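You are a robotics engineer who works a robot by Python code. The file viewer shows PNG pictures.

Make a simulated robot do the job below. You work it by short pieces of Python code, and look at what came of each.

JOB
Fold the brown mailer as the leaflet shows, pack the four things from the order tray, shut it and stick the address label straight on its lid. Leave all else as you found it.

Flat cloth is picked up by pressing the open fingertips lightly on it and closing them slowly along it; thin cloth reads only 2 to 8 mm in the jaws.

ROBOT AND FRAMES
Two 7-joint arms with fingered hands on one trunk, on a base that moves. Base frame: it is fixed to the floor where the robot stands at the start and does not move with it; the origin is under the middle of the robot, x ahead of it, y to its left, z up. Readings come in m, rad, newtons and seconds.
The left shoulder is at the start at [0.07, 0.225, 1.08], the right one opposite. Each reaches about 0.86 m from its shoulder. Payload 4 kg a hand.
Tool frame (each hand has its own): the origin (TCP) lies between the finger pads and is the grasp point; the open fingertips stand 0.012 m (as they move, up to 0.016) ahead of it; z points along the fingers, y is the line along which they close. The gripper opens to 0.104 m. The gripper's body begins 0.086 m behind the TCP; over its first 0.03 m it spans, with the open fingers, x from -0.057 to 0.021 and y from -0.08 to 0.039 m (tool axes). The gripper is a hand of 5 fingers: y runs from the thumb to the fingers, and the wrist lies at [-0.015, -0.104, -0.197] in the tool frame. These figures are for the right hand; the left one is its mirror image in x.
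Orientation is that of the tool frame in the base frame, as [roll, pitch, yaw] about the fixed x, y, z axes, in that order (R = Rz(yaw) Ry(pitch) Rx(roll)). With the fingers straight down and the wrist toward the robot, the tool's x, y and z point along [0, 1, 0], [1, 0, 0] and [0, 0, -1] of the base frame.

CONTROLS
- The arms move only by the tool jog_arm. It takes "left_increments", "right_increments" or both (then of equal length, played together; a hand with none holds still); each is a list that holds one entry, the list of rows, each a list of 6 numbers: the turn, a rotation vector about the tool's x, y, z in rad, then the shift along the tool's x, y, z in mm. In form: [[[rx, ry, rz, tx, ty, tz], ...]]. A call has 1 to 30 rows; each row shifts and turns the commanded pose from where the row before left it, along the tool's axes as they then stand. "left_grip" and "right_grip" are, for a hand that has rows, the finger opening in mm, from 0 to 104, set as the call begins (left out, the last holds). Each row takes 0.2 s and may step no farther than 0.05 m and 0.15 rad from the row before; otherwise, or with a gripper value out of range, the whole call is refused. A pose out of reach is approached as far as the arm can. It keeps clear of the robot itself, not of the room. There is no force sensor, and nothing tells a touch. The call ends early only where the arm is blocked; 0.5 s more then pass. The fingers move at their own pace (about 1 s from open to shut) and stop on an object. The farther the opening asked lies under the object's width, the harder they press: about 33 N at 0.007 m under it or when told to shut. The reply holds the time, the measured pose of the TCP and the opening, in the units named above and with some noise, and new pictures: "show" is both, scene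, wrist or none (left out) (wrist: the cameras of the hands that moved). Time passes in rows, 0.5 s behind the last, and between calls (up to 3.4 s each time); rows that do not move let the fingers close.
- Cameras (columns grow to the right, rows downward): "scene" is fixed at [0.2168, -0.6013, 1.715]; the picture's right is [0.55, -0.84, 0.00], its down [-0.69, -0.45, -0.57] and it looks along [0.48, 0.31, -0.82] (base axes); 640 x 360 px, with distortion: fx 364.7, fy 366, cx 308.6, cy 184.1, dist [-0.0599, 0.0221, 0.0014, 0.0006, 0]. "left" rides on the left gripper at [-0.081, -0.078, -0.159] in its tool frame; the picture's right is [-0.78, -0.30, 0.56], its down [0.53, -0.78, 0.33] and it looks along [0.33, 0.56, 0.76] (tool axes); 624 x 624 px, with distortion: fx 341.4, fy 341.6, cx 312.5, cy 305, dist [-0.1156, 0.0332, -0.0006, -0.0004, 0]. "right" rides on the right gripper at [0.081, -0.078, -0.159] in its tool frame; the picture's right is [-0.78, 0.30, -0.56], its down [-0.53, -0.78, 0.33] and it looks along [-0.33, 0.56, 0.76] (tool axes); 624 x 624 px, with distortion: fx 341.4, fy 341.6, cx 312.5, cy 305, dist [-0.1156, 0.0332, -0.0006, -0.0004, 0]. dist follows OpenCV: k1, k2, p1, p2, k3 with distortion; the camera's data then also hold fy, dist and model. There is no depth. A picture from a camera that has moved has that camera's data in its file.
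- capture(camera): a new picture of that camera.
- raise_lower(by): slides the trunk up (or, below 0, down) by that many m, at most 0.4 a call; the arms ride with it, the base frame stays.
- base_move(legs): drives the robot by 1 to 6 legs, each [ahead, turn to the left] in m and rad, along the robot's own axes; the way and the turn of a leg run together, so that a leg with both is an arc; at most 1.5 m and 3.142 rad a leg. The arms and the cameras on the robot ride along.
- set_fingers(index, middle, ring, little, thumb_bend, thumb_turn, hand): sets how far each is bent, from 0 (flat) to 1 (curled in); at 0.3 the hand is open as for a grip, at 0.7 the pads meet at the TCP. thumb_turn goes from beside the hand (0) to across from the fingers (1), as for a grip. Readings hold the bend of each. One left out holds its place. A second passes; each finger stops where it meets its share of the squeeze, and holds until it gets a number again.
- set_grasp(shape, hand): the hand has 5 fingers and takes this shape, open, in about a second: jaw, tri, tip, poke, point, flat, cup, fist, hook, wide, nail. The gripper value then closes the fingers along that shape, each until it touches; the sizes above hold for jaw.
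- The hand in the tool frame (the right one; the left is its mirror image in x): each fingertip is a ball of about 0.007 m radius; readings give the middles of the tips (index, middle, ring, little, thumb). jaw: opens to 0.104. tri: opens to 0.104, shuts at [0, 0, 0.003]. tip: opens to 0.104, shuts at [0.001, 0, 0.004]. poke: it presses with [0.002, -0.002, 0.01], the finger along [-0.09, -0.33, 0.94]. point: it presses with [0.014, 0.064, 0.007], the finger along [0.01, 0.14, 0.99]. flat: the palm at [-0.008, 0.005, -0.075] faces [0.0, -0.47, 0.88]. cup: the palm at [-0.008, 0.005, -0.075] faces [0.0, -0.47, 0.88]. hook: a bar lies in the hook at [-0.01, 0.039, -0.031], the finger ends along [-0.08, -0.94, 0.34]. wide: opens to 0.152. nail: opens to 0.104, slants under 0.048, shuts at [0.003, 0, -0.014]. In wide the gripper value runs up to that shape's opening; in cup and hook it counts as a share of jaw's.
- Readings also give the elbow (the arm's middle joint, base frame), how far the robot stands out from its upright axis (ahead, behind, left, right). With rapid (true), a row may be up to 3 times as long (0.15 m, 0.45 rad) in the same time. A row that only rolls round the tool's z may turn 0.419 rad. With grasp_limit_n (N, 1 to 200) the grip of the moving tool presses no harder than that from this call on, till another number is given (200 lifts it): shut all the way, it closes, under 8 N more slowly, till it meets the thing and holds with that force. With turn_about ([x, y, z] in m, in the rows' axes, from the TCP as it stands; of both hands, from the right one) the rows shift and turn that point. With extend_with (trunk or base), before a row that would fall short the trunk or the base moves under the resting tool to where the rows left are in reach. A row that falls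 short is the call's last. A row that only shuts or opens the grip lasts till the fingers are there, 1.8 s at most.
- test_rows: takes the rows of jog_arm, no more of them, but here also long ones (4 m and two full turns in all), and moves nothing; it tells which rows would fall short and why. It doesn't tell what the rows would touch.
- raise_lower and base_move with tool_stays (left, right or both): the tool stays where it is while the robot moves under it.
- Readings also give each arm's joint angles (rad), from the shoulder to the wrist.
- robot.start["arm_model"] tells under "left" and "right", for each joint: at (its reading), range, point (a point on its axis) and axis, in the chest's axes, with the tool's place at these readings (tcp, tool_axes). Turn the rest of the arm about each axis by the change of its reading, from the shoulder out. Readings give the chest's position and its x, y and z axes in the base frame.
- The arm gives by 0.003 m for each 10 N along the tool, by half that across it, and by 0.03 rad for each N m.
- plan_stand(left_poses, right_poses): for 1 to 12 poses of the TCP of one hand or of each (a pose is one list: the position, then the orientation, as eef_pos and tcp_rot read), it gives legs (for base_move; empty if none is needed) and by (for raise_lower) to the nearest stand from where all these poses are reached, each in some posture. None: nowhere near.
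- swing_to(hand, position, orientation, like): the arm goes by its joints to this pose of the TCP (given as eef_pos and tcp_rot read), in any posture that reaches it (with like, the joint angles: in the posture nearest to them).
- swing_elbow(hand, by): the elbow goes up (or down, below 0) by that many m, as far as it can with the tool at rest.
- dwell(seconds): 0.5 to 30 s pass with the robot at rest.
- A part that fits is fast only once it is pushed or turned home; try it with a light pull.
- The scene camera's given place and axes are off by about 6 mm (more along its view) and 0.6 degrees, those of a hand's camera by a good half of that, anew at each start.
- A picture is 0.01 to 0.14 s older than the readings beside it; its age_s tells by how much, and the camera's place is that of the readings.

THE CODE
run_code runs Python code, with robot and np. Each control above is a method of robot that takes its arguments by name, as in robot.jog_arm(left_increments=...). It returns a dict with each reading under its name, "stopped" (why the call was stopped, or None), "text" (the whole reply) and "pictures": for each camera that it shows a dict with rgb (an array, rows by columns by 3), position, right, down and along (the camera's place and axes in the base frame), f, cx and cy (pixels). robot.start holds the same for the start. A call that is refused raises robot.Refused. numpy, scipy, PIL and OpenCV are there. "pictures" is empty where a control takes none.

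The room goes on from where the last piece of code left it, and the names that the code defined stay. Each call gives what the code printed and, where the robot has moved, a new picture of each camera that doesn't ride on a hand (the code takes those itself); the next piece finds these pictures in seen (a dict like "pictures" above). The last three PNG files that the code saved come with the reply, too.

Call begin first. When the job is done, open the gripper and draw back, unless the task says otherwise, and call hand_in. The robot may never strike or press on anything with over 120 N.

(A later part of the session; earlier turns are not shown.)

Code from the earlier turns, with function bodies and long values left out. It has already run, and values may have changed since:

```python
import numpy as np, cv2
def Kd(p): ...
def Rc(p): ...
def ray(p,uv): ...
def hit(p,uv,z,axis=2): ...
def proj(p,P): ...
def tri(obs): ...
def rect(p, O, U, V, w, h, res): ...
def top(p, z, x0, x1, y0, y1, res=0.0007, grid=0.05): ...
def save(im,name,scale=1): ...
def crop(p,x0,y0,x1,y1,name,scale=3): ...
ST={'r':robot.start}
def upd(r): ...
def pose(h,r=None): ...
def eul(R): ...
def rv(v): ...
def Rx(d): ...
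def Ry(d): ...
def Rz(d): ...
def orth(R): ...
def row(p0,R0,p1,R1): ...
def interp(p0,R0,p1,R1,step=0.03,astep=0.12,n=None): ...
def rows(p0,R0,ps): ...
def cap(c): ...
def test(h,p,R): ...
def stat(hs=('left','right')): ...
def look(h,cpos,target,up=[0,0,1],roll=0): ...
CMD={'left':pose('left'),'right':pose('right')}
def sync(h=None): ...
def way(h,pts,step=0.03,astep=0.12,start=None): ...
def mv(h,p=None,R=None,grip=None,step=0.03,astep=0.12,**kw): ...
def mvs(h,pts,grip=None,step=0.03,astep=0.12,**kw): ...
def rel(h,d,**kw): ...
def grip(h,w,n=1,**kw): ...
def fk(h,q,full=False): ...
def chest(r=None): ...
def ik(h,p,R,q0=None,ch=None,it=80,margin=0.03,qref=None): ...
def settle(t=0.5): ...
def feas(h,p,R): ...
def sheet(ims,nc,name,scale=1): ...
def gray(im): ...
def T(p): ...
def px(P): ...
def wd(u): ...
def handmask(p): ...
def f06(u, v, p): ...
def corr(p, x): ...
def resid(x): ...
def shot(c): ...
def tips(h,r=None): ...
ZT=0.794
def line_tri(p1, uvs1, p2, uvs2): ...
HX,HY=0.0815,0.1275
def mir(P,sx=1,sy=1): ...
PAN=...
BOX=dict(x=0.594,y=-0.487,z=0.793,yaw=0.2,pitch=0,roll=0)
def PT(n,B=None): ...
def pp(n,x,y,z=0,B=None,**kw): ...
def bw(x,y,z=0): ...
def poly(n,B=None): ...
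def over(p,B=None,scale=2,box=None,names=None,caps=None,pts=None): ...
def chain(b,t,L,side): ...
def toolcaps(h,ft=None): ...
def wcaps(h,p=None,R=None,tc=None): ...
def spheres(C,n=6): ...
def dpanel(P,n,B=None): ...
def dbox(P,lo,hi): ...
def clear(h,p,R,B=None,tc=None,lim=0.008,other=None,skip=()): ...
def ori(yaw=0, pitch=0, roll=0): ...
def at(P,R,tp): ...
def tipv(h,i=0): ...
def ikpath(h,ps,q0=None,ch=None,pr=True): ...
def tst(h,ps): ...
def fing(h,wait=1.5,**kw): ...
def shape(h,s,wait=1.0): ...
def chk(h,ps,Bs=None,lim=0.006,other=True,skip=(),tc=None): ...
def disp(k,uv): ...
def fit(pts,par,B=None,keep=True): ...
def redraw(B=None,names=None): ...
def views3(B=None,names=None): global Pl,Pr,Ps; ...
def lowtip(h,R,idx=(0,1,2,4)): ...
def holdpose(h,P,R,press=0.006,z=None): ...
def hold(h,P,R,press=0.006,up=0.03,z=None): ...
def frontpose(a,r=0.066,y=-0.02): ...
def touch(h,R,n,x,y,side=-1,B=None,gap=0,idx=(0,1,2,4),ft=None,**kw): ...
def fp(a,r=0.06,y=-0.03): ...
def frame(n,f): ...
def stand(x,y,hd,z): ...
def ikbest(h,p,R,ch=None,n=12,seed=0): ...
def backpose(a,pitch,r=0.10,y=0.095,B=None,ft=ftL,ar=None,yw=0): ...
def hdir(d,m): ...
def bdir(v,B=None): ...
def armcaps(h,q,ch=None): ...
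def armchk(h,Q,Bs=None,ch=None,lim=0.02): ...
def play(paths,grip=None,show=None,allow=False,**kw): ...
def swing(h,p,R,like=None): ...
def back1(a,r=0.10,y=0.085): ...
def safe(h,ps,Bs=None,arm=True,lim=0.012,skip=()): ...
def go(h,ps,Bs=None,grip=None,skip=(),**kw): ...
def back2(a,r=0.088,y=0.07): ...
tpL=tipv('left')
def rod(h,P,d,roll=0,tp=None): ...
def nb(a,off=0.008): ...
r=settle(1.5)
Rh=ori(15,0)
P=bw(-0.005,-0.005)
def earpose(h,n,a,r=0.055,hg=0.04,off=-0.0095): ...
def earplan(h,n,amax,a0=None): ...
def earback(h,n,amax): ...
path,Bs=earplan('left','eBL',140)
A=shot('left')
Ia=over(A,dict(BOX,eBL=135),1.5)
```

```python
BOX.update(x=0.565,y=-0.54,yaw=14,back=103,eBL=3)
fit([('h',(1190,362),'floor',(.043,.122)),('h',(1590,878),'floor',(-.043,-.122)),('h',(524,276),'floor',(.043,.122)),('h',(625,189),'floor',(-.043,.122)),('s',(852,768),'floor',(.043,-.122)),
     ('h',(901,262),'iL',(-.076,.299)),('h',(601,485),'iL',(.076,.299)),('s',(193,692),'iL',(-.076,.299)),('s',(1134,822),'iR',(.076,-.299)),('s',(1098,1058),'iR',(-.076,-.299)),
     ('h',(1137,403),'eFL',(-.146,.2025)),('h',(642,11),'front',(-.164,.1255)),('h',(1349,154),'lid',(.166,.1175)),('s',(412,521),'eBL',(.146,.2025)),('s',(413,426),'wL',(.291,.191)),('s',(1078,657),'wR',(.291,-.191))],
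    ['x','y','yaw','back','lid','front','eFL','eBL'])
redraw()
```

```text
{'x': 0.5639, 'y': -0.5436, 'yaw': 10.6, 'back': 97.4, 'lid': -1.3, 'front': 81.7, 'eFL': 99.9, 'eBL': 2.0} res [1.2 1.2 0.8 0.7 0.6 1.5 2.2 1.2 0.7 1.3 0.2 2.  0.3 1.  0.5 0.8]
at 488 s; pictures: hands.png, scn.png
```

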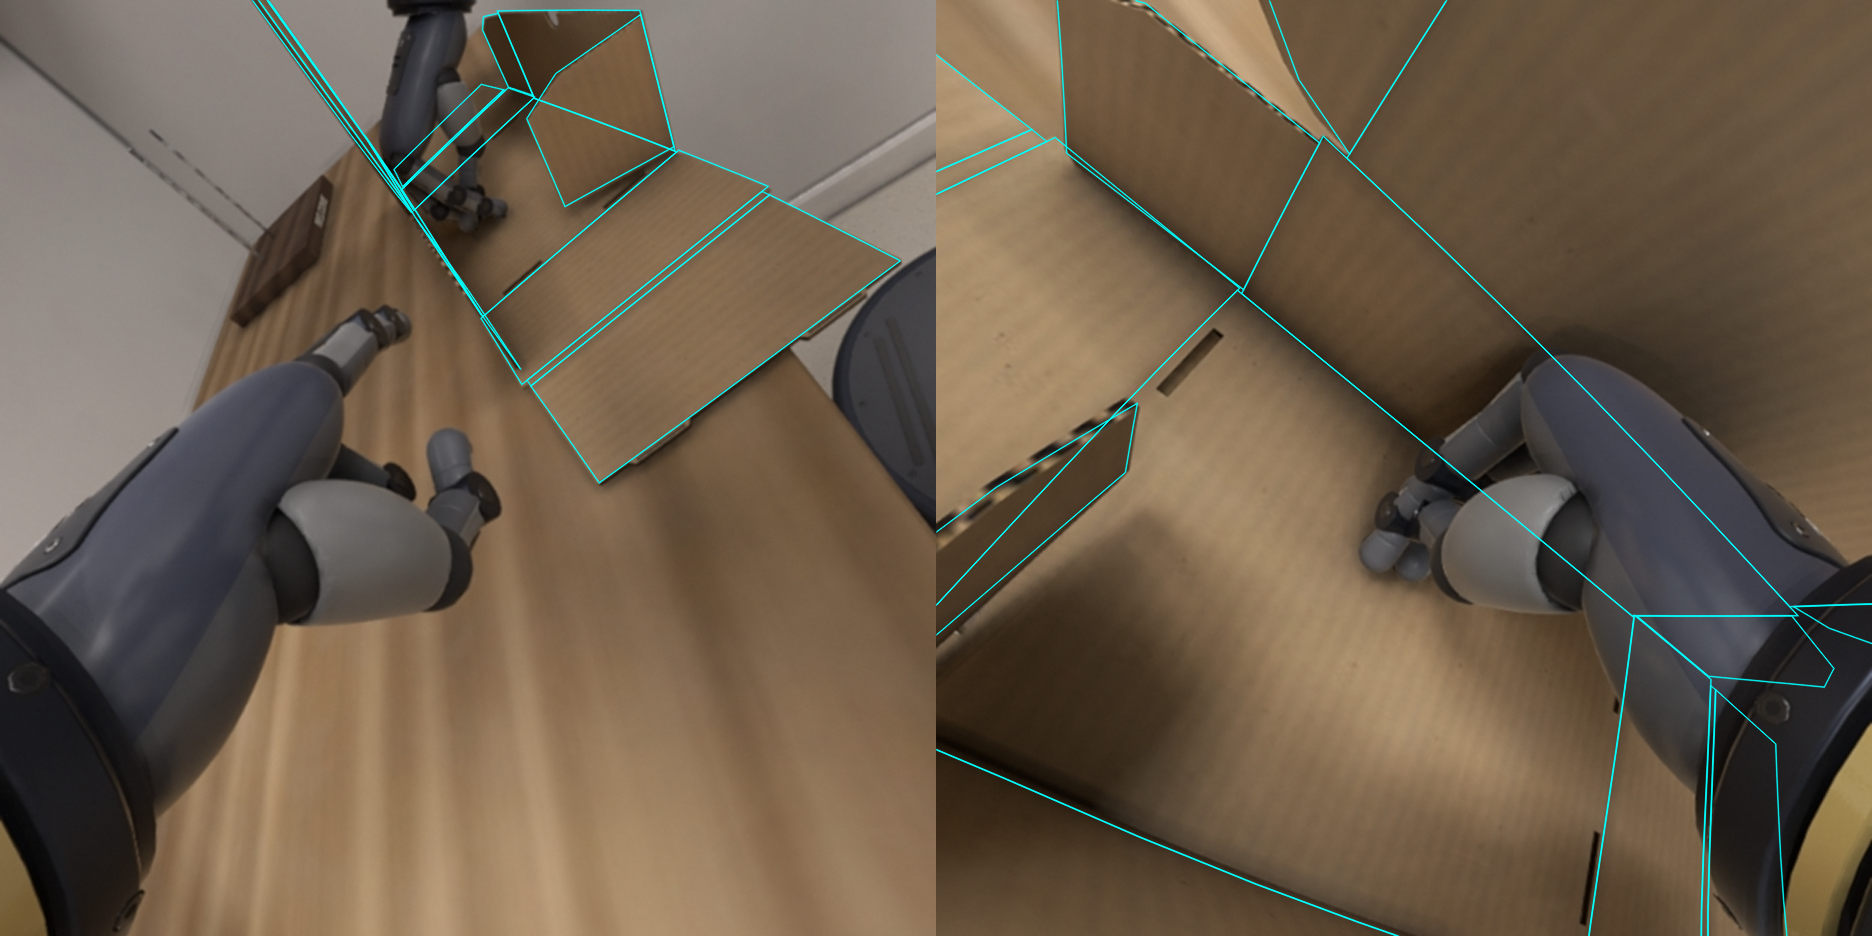

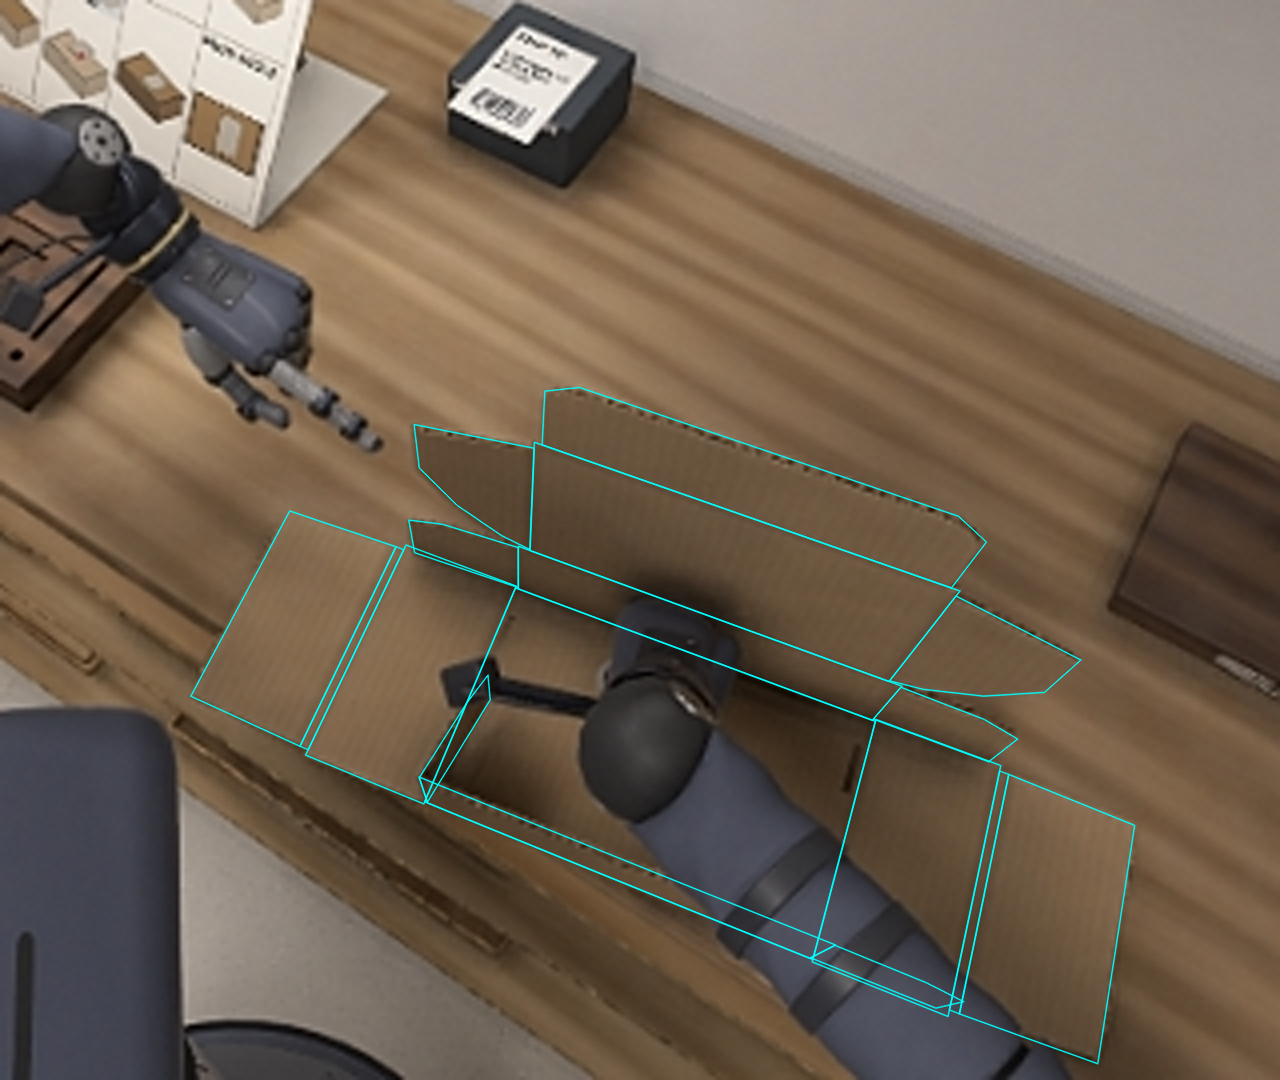

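```python
rel('right',[0,0,0.012],step=0.004)
rel('right',bdir([-0.015,0,0.005]),step=0.01)
r=fing('right',index=0.68,middle=0.68,ring=0.68,little=0.68,thumb_bend=0.5,thumb_turn=1,wait=2);print(r['right_fingertips'],r['right_bend'])
r=fing('right',index=0.68,middle=0.68,ring=0.68,little=0.68,thumb_bend=0.6,thumb_turn=1,wait=1);print(r['right_fingertips'],r['right_bend'])
ftR=np.array(r['right_fingertips'])
def backhold(h,pitch,y,x=0.043,press=0.0):
    R=Rz(BOX['yaw'])@ori(0,pitch);ft=np.array(ST['r'][h+'_fingertips']) if h not in FT0 else FT0[h]
    P=bw(x,y)-R@ft[:2].mean(0);P[2]=ZT+0.007-(ft[:3]@R.T)[:,2].min()-press
    return P,R
FT0={'right':ftR}
for pit in [20,15,10,5,0,-5]:
    print(pit,[ (a,clear('right',*backhold('right',pit,0.035),dict(BOX,back=a),lim=0.012,skip=['floor','table'])) for a in (97,86)])
```

```text
[[0.0045, -0.0089, -0.0025], [-0.012, -0.0022, -0.0013], [-0.0283, 0.0095, 0.0001], [-0.0427, 0.0121, -0.012], [-0.0014, 0.0146, -0.0101]] [0.76, 0.74, 0.68, 0.67, 0.79, 1.0]
[[0.0049, -0.007, -0.0025], [-0.012, -0.0022, -0.0013], [-0.0283, 0.0095, 0.0001], [-0.0427, 0.0121, -0.012], [-0.001, 0.0152, -0.0085]] [0.75, 0.74, 0.68, 0.67, 0.79, 1.0]
20 [(97, {'back': ('f20', -3), 'lid': ('f10', 5)}), (86, {'back': ('f21', 8)})]
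15 [(97, {'back': ('f20', -7), 'lid': ('f10', -1)}), (86, {'back': ('f20', 4)})]
10 [(97, {'back': ('f20', -10), 'lid': ('f10', -7)}), (86, {'back': ('f20', 0), 'lid': ('f10', 9)})]
5 [(97, {'back': ('f30', -10), 'lid': ('f00', -10)}), (86, {'back': ('f20', -4), 'lid': ('f10', 3)})]
0 [(97, {'back': ('f00', -10), 'lid': ('palm', -14)}), (86, {'back': ('f20', -8), 'lid': ('f10', -4)})]
-5 [(97, {'back': ('f11', -10), 'lid': ('palm', -12)}), (86, {'back': ('f20', -10), 'lid': ('f10', -10)})]
at 495 s; pictures: scene
```

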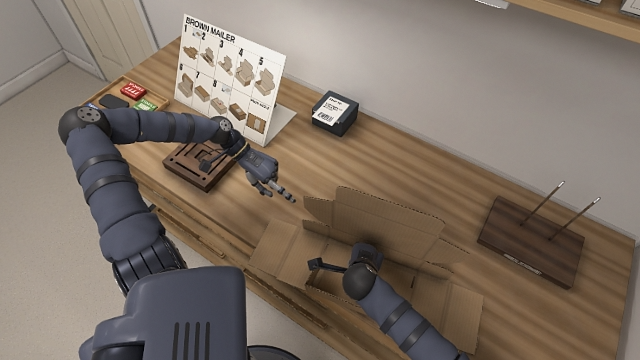

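```python
go('right',way('right',[(bw(0.0,0.02,0.05),Rz(BOX['yaw'])@ori(0,10))],step=0.01),skip=['floor','table'])
grip('right',40,n=6);r=settle(1);print(r['right_fingertips'])
grip('right',6,n=6);r=settle(1);print(r['right_fingertips'],r['right_bend'])
FT0={'right':np.array(r['right_fingertips'])}
for pit in [20,15,10,5,0,-5]:
    print(pit,[ (a,clear('right',*backhold('right',pit,0.035),dict(BOX,back=a),lim=0.012,skip=['floor','table'])) for a in (97,86)])
```

```text
right near: {}
right every row is in reach
[[0.0058, 0.0272, 0.004], [-0.0103, 0.027, 0.0037], [-0.0284, 0.0283, 0.0], [-0.0421, 0.0301, -0.0119], [0.0, -0.0276, 0.0026]]
[[0.0059, 0.0097, 0.0036], [-0.0114, 0.01, 0.0046], [-0.0278, 0.0113, -0.0002], [-0.0435, 0.0125, -0.0112], [-0.0002, -0.0115, 0.0035]] [0.67, 0.68, 0.68, 0.67, 0.68, 1.0]
20 [(97, {'back': ('f10', 11)}), (86, {})]
15 [(97, {'back': ('f20', 7)}), (86, {})]
10 [(97, {'back': ('f20', 3), 'lid': ('f10', 7)}), (86, {})]
5 [(97, {'back': ('f20', -1), 'lid': ('f10', 1)}), (86, {'back': ('f20', 9)})]
0 [(97, {'back': ('f10', -6), 'lid': ('f10', -6)}), (86, {'back': ('f20', 5), 'lid': ('f10', 10)})]
-5 [(97, {'back': ('f10', -10), 'lid': ('f00', -10)}), (86, {'back': ('f20', 2), 'lid': ('f10', 4)})]
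at 502 s; pictures: scene
```

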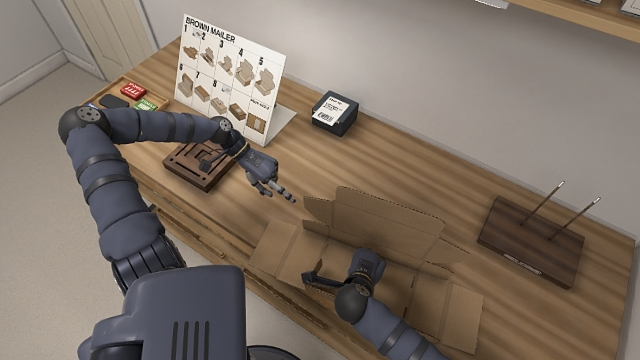

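```python
p1,R1=backhold('right',18,0.035,0.052)
go('right',way('right',[(p1+[0,0,0.015],R1),p1+[0,0,0.003]],step=0.01),skip=['floor','table'])
play({'right':way('right',[p1-[0,0,0.004]],step=0.003)+[backhold('right',a,0.035,0.052,0.004) for a in np.arange(16,1,-2)]+[backhold('right',2,0.035,0.052,0.009)]*2})
BOX['back']=86
print(tips('right'))
def earpose(h,n,a,r=0.06,hg=0.036,off=-0.0095):
    s=1 if n[2]=='L' else -1;f=-1 if n[1]=='F' else 1
    if f<0: dx=np.interp(a,[0,90,140],[0.6,0.15,-0.1])
    else: dx=np.interp(a,[0,45,90,140],[-0.35,-0.25,0.0,0.3])
    return rod(h,pp(n,f*(HX+hg),s*(0.1255+r),off,**{n:a}),[dx,-s,-0.58])
path,Bs=earplan('left','eBL',45)
go('left',path,Bs);settle();print(tips('left')[0],path[-1][0]+path[-1][1]@tpL)
views3(dict(BOX,eBL=42))
```

```text
right near: {'back': ('f10', -2, 5), 'lid': ('f10', 1, 5)}
right every row is in reach
right at [ 0.5957 -0.4989  0.8076] err mm [-1.9 -0.   2.3] deg [-0.  -0.2  0.1] w 0.0057
right at [ 0.6012 -0.4989  0.8054] err mm [ 2.9 -0.1  9.2] deg [-0.1 -0.8 -0.2] w 0.0077
[[ 0.6098 -0.4913  0.8022]
 [ 0.6133 -0.5083  0.8013]
 [ 0.6173 -0.5242  0.8062]
 [ 0.6208 -0.5395  0.8174]
 [ 0.5928 -0.5007  0.8031]]
left near: {'table': ('t1', 11, 5), 'eBL': ('f02', 1, 10)}
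left every row is in reach
[ 0.5871 -0.3687  0.8335] [ 0.5785 -0.3637  0.8304]
at 513 s; pictures: scene, hands.png, scn.png
```

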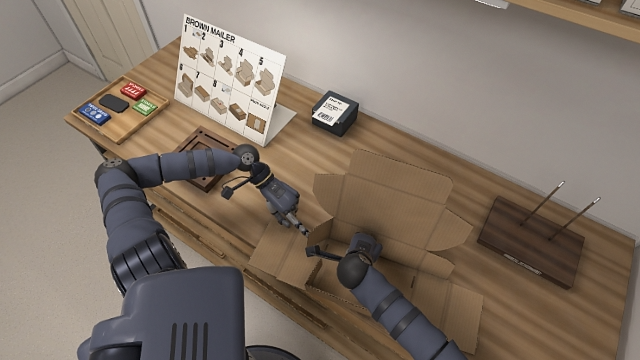

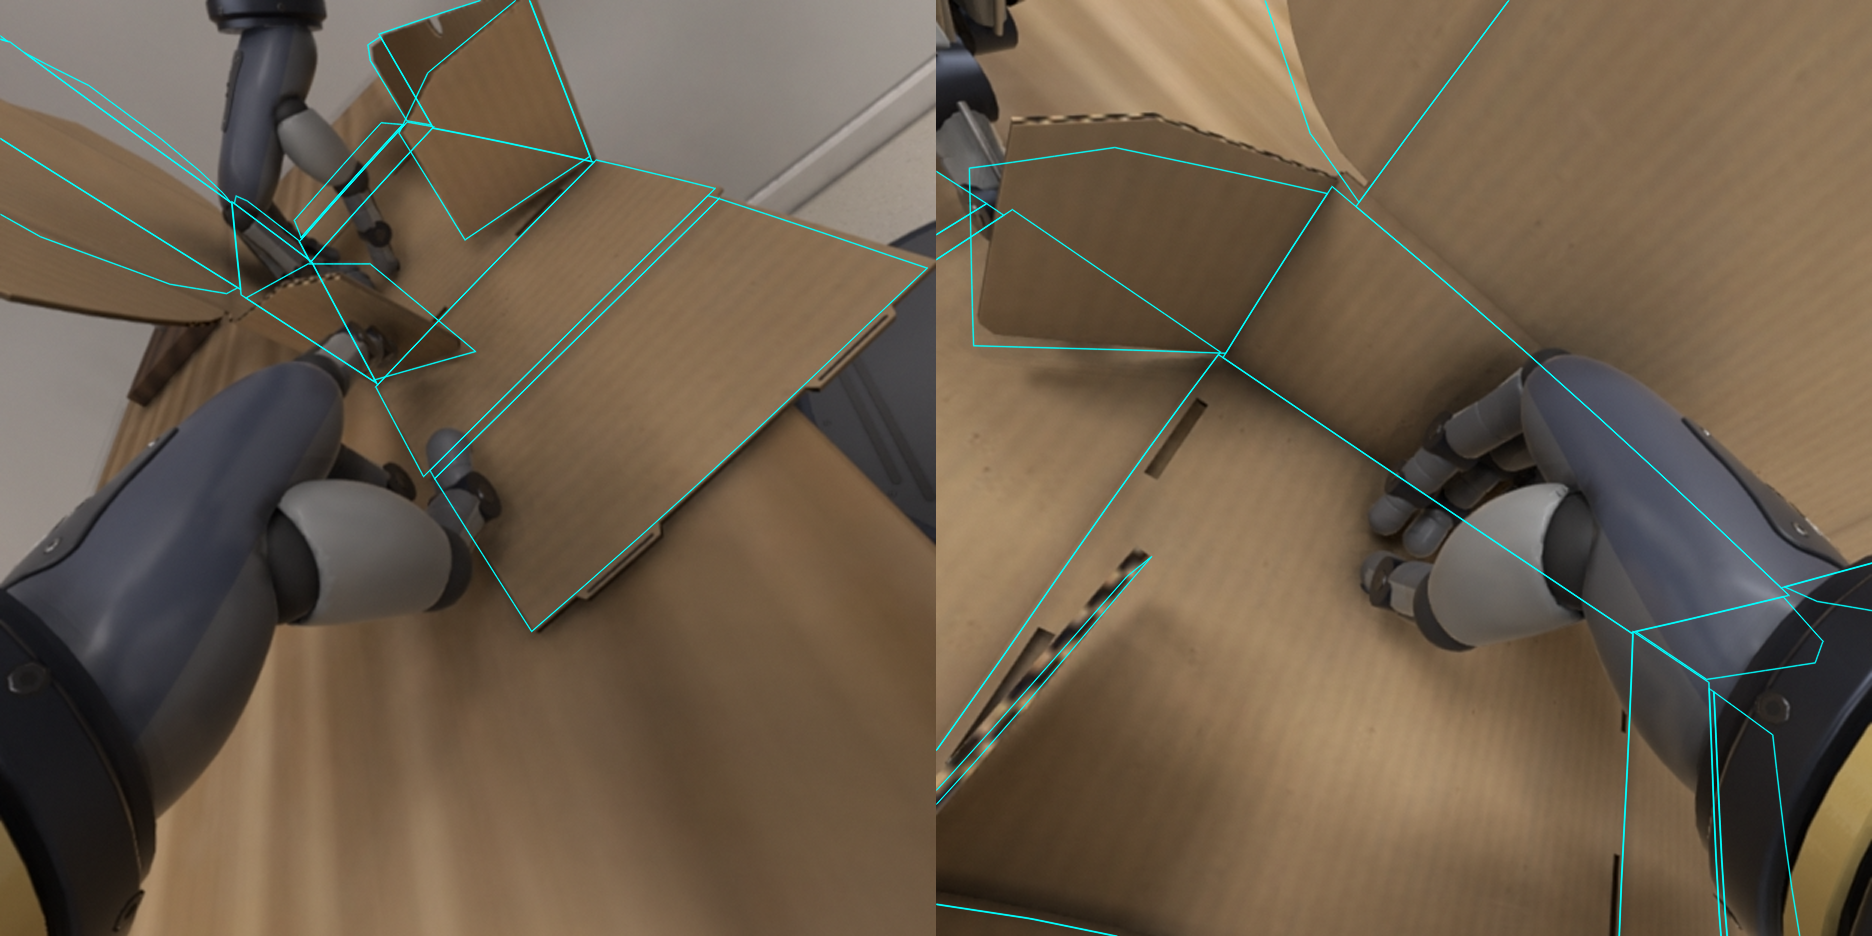

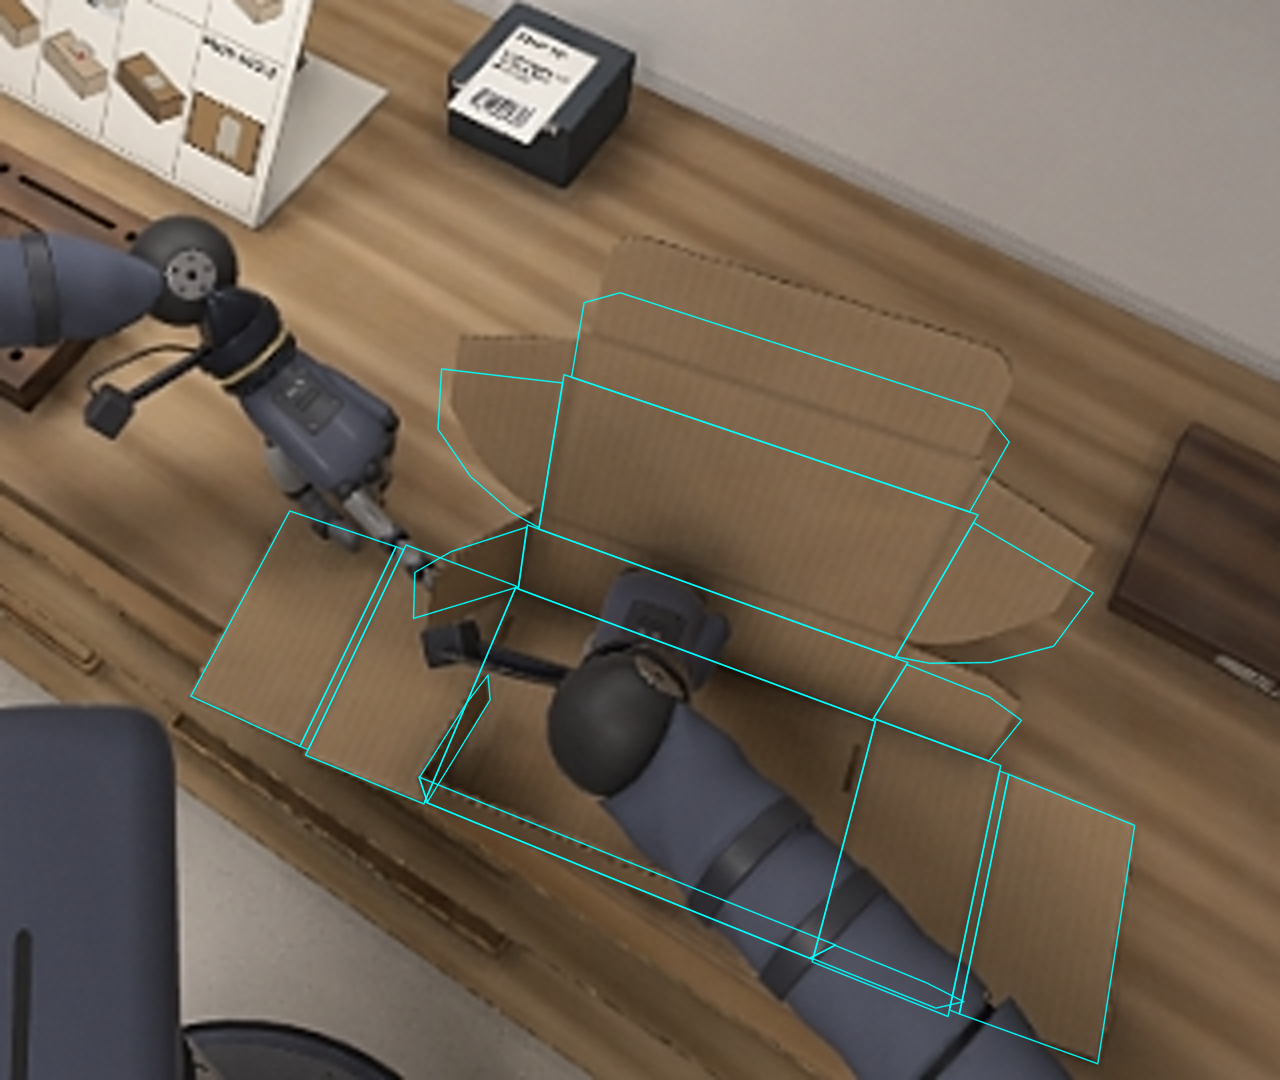

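```python
import inspect
BOX['back']=80; BOX['eBL']=40
views3(BOX,None)
print(BOX)
stat()
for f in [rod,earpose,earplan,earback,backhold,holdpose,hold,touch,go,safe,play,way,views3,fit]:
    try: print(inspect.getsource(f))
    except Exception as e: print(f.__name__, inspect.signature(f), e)
```

```text
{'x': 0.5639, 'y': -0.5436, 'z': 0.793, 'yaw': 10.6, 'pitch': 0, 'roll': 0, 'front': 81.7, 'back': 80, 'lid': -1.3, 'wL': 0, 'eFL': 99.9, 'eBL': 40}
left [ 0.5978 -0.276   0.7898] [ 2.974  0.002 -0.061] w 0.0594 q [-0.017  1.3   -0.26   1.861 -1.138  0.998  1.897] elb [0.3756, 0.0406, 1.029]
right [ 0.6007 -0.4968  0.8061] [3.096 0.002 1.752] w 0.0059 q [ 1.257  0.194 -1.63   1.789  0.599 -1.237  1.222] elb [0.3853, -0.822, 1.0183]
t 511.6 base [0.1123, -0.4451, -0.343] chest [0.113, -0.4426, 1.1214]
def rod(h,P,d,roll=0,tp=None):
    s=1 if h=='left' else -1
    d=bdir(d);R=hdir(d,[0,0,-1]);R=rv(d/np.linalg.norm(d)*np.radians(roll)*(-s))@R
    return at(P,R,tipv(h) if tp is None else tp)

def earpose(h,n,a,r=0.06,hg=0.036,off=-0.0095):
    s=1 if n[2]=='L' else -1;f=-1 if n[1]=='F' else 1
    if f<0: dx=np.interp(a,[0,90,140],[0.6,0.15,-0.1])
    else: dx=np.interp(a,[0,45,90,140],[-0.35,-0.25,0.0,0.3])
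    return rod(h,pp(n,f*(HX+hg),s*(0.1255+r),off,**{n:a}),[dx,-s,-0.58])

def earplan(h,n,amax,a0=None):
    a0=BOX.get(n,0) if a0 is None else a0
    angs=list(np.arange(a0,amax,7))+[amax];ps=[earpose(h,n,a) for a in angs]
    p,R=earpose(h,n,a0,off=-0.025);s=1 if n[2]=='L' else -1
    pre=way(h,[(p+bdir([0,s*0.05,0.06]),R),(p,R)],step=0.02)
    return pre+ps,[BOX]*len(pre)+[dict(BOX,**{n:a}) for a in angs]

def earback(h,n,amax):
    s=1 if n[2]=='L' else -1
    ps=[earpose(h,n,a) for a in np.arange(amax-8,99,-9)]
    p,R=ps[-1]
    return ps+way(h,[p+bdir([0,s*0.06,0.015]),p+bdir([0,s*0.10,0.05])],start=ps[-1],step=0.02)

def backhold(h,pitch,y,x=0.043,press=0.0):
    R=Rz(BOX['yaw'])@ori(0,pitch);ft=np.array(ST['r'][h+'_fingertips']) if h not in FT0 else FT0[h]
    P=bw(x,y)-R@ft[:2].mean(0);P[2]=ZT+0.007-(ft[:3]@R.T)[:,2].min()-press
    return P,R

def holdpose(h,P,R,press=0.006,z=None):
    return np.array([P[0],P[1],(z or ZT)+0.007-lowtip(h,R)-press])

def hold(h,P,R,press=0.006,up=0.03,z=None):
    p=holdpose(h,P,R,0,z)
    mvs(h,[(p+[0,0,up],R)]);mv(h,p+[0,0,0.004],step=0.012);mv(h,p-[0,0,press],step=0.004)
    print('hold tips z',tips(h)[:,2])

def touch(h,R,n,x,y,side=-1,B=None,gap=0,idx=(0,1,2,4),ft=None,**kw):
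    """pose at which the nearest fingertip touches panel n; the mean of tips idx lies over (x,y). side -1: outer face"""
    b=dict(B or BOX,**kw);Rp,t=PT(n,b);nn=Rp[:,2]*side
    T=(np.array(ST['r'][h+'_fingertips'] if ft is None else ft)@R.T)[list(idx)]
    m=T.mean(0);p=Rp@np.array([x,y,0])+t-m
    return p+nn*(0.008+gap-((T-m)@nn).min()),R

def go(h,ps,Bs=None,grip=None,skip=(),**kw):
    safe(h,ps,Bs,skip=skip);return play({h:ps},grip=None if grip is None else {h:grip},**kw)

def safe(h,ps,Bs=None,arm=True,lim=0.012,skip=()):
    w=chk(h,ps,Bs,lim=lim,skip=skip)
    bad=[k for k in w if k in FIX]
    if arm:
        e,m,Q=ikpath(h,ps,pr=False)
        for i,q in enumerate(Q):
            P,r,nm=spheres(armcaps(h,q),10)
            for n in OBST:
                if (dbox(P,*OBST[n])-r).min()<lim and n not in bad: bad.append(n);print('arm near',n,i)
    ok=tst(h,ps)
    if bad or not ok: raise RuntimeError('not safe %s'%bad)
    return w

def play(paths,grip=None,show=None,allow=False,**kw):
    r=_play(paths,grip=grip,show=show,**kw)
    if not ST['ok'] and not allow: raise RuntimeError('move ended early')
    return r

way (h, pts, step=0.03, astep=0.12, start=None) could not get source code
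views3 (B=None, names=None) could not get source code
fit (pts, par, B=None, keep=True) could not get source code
at 513 s; pictures: hands.png, scn.png
```

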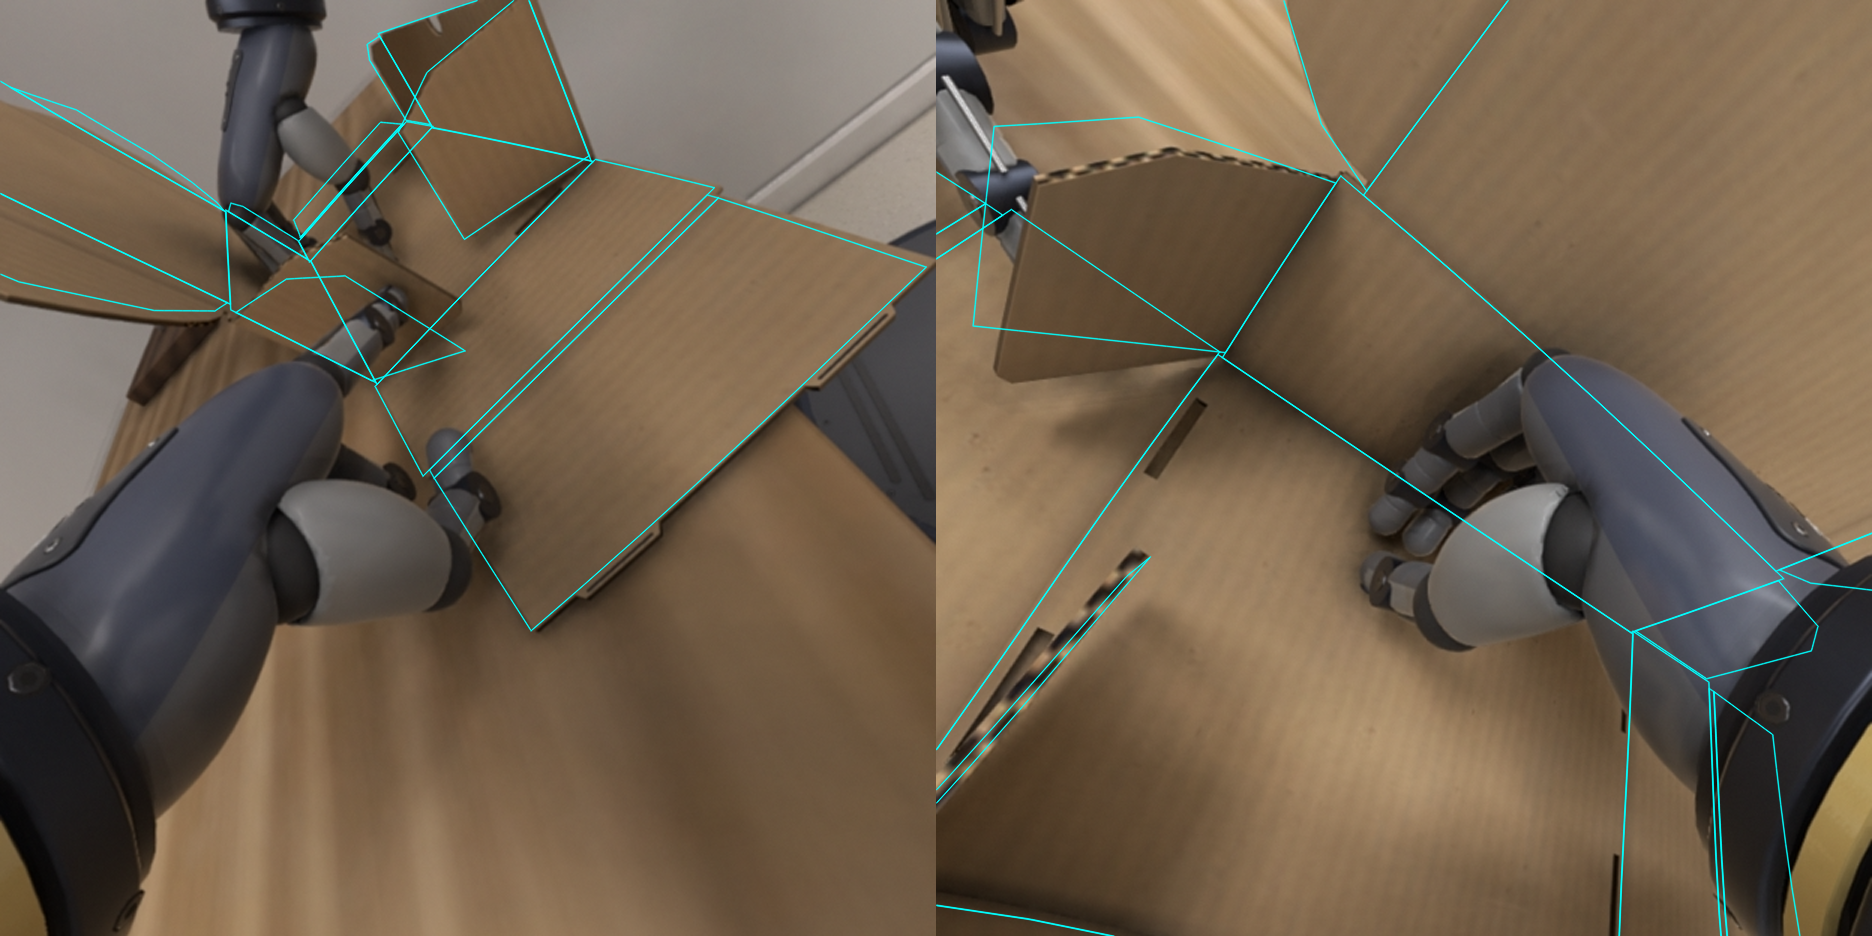

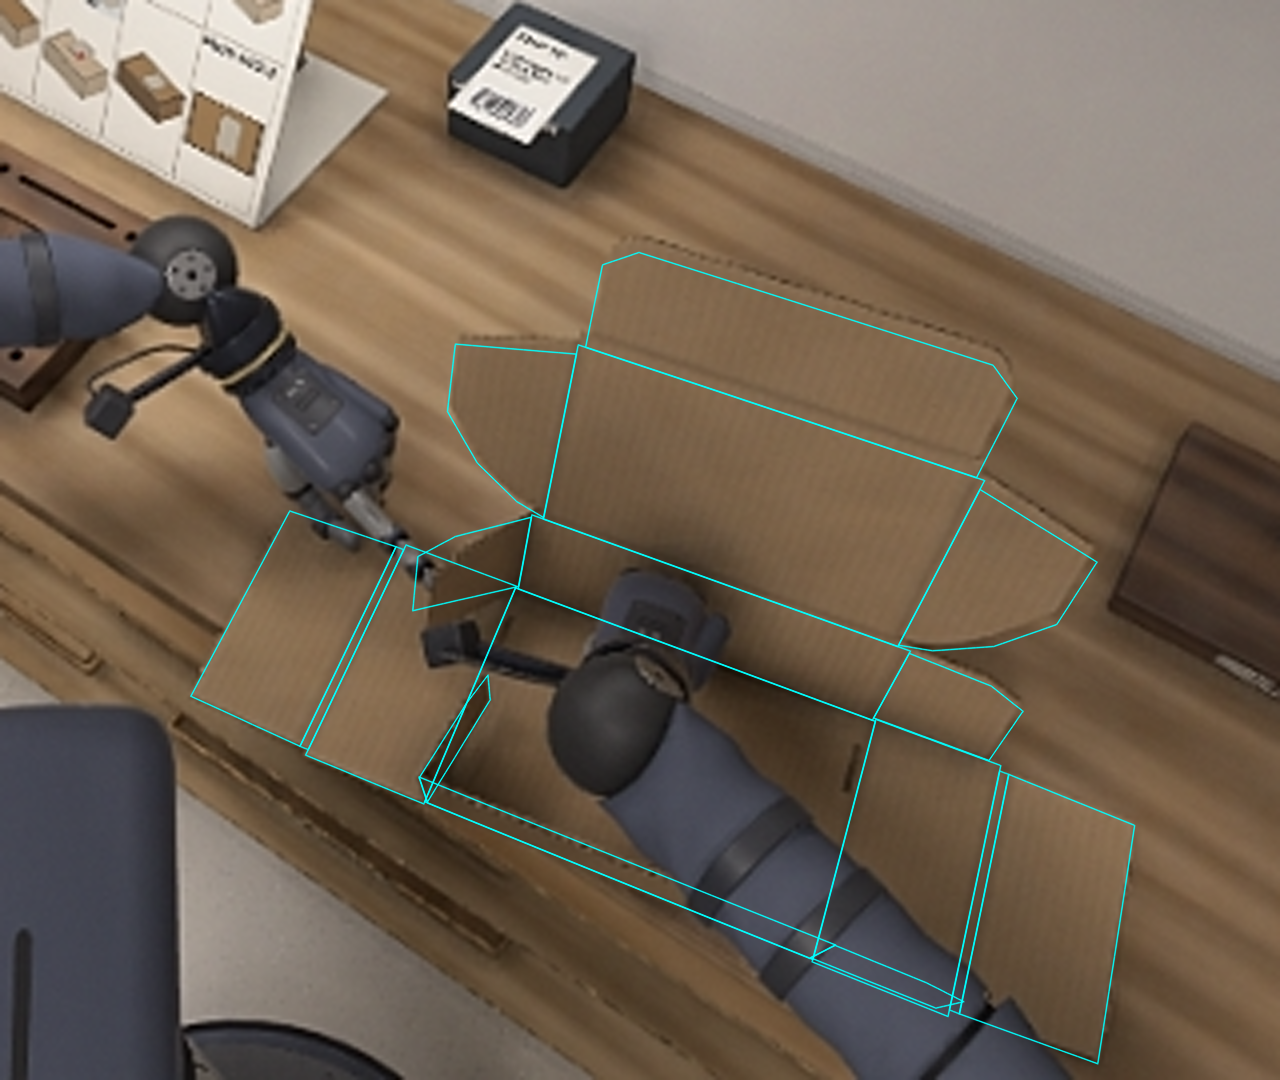

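```python
BOX['back']=81;BOX['lid']=1.5
angs=list(np.arange(52,108,7))
ps=[earpose('left','eBL',a) for a in angs]
go('left',ps,[dict(BOX,eBL=a) for a in angs])
BOX['eBL']=105
views3(BOX,None)
```

```text
left near: {'eBL': ('f02', 1, 1)}
left every row is in reach
at 516 s; pictures: scene, hands.png, scn.png
```

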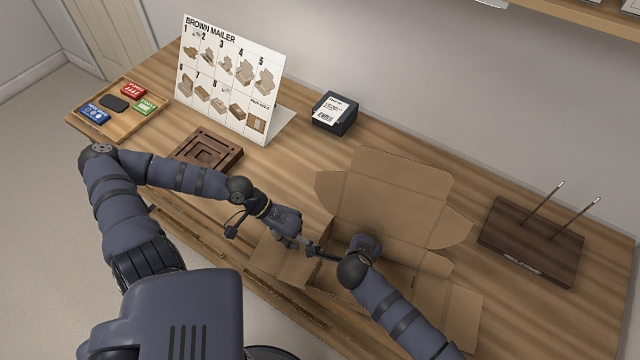

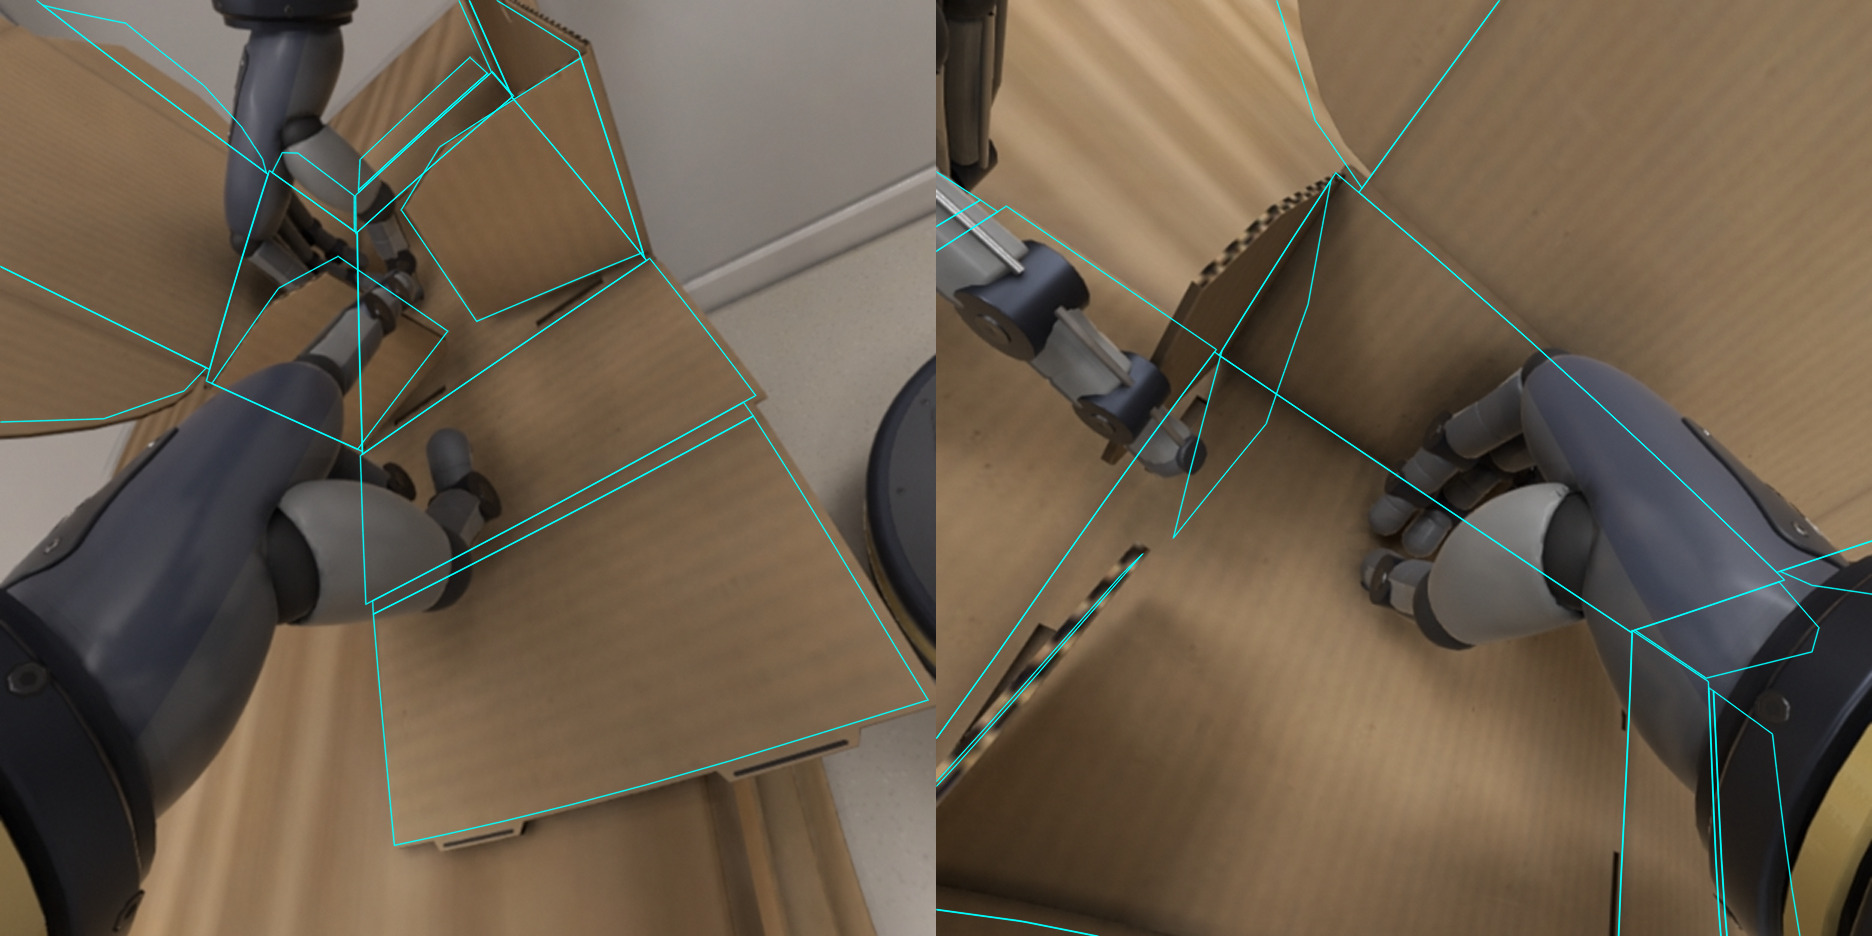

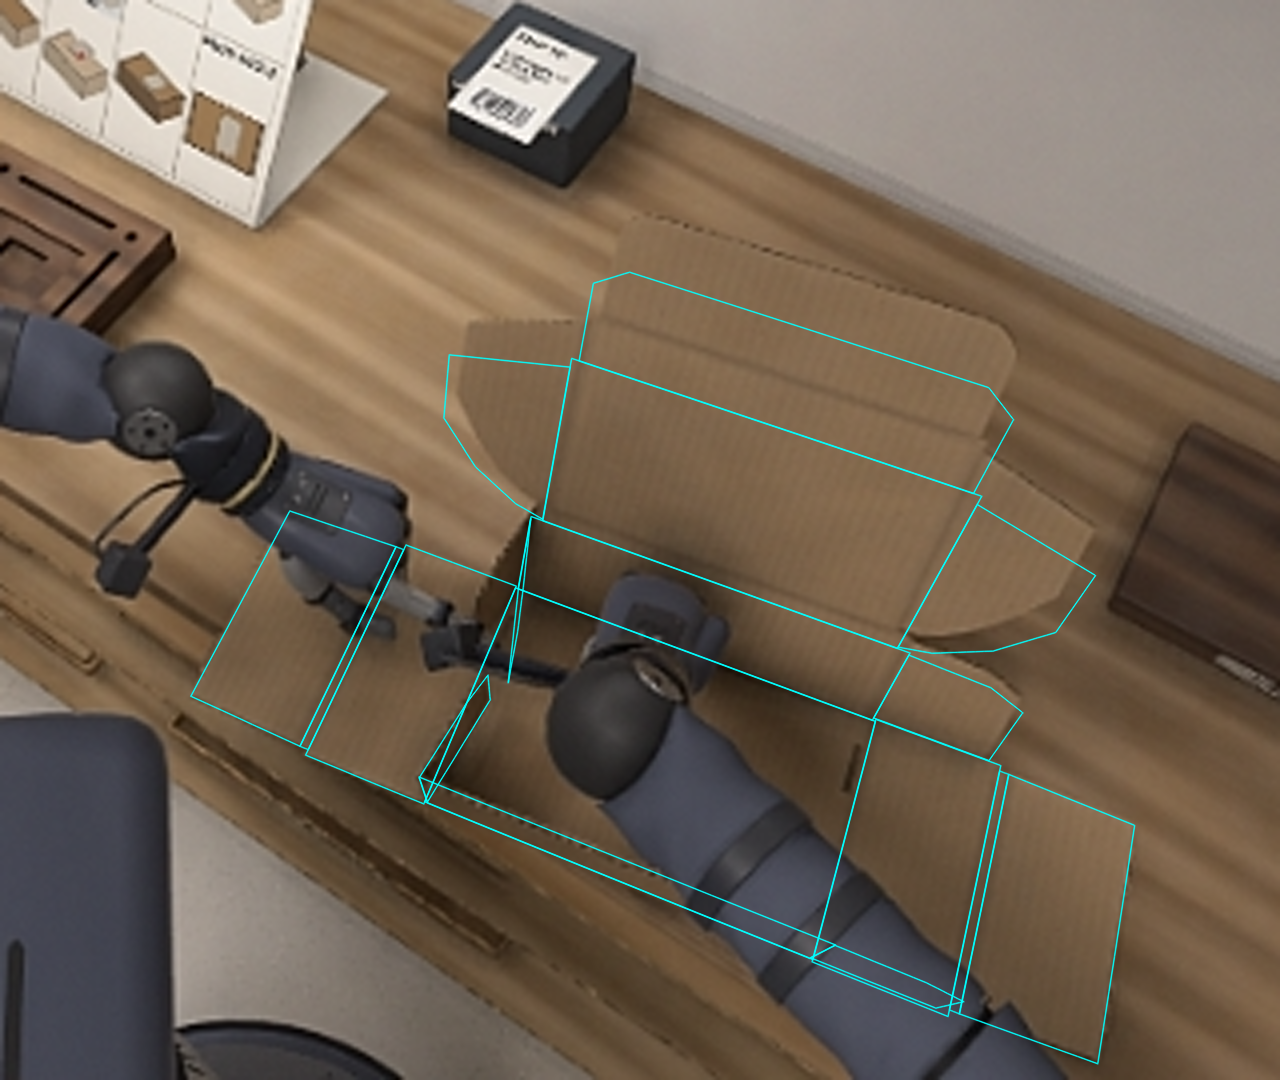

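```python
print(PAN['eBL']); print(PAN['back']); print(PAN['lid']);print(PAN['tuck']);print(PAN['wL'])
save(crop(Pr['rgb'],0,50,320,370) if False else Pr['rgb'][50:370,0:320],'a.png',3)
print(tips('left'))
```

```text
('back', (0, 0.1255), (1, 0), [(0.0845, 0.1255), (0.0845, 0.2025), (0.146, 0.2025), (0.159, 0.178), (0.162, 0.1255)])
('floor', (0.0815, 0), (0, -1), [(0.0815, -0.1255), (0.1645, -0.1255), (0.1645, 0.1255), (0.0815, 0.1255)])
('back', (0.1645, 0), (0, -1), [(0.1645, -0.1175), (0.3225, -0.1175), (0.3225, 0.1175), (0.1645, 0.1175)])
('lid', (0.3225, 0), (0, -1), [(0.3225, -0.113), (0.385, -0.113), (0.401, -0.095), (0.401, 0.095), (0.385, 0.113), (0.3225, 0.113)])
('lid', (0, 0.1175), (1, 0), [(0.166, 0.1175), (0.172, 0.137), (0.195, 0.167), (0.232, 0.191), (0.291, 0.191), (0.315, 0.1175)])
[[ 0.5516 -0.4245  0.8435]
 [ 0.557  -0.3084  0.8512]
 [ 0.5691 -0.3011  0.8561]
 [ 0.5806 -0.2978  0.86  ]
 [ 0.5409 -0.3503  0.825 ]]
at 516 s; pictures: a.png
```

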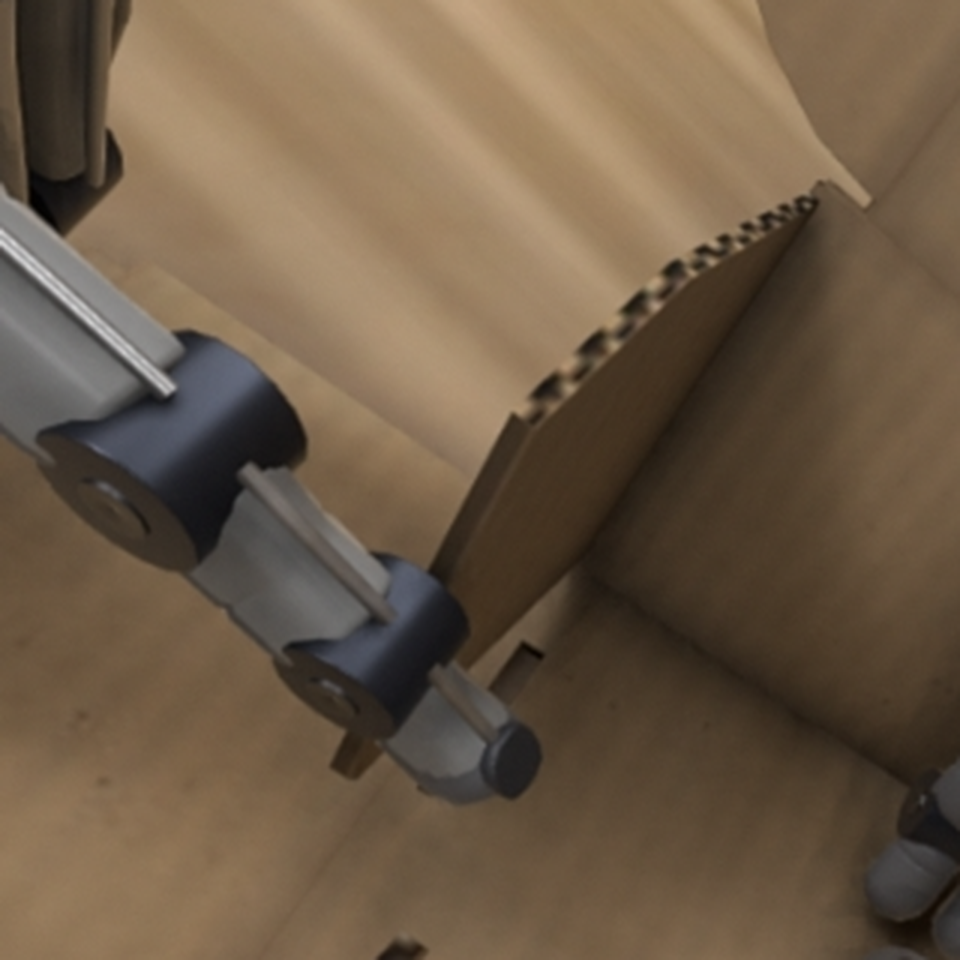

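```python
B=fit([('h',(1198.5,287.5),'eBL',(0.146,0.2025)),('h',(1113.5,464),'eBL',(0.0845,0.2025)),('h',(1347,167),'back',(0.1645,0.1255)),('h',(1227,351),'floor',(0.0815,0.1255)),('s',(637,213),'tuck',(0.401,0.095)),('s',(470,322),'wL',(0.291,0.191))],['back','eBL','lid'],BOX,False)
print(B)
Rp,t=PT('eBL',B);print(Rp.T@(tips('left')[0]-t))
print(pp('eBL',HX+0.036,0.1255+0.06,-0.0095,B), pp('eBL',HX+0.036,0.1255+0.06,-0.0095,BOX))
print(tipv('left'), pose('left'))
```

```text
{'back': 71.7, 'eBL': 86.6, 'lid': 1.3} res [ 0.6 11.6  3.   6.1  4.9  0.5]
{'x': 0.5639, 'y': -0.5436, 'z': 0.793, 'yaw': 10.6, 'pitch': 0, 'roll': 0, 'front': 81.7, 'back': 71.7, 'lid': 1.3, 'wL': 0, 'eFL': 99.9, 'eBL': 86.6}
[0.1069 0.2089 0.0111]
[ 0.5743 -0.4007  0.8458] [ 0.569  -0.4214  0.838 ]
[-0.0238  0.1014 -0.0327] (array([ 0.5509, -0.3265,  0.7954]), array([[ 0.9689,  0.245 ,  0.0345],
       [ 0.2474, -0.9571, -0.1511],
       [-0.004 ,  0.155 , -0.9879]]))
at 516 s; pictures: none, as the robot has not moved
```

```python
BOX.update(back=72,eBL=86,lid=1.3)
p,R=CMD['left']
ps=way('left',[p+bdir([-0.012,0.012,0.004]),p+bdir([-0.012,0.06,0.015])],step=0.012)
go('left',ps)
views3(BOX,None);print(tipv('left'))
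```

```text
left near: {'eBL': ('f02', 7, 0)}
left every row is in reach
left at [ 0.5283 -0.2714  0.8106] err mm [ 1.6 -2.9  0.1] deg [-0.   0.2  0. ] w 0.0564
[-0.0125  0.0958 -0.024 ]
at 518 s; pictures: scene, hands.png, scn.png
```

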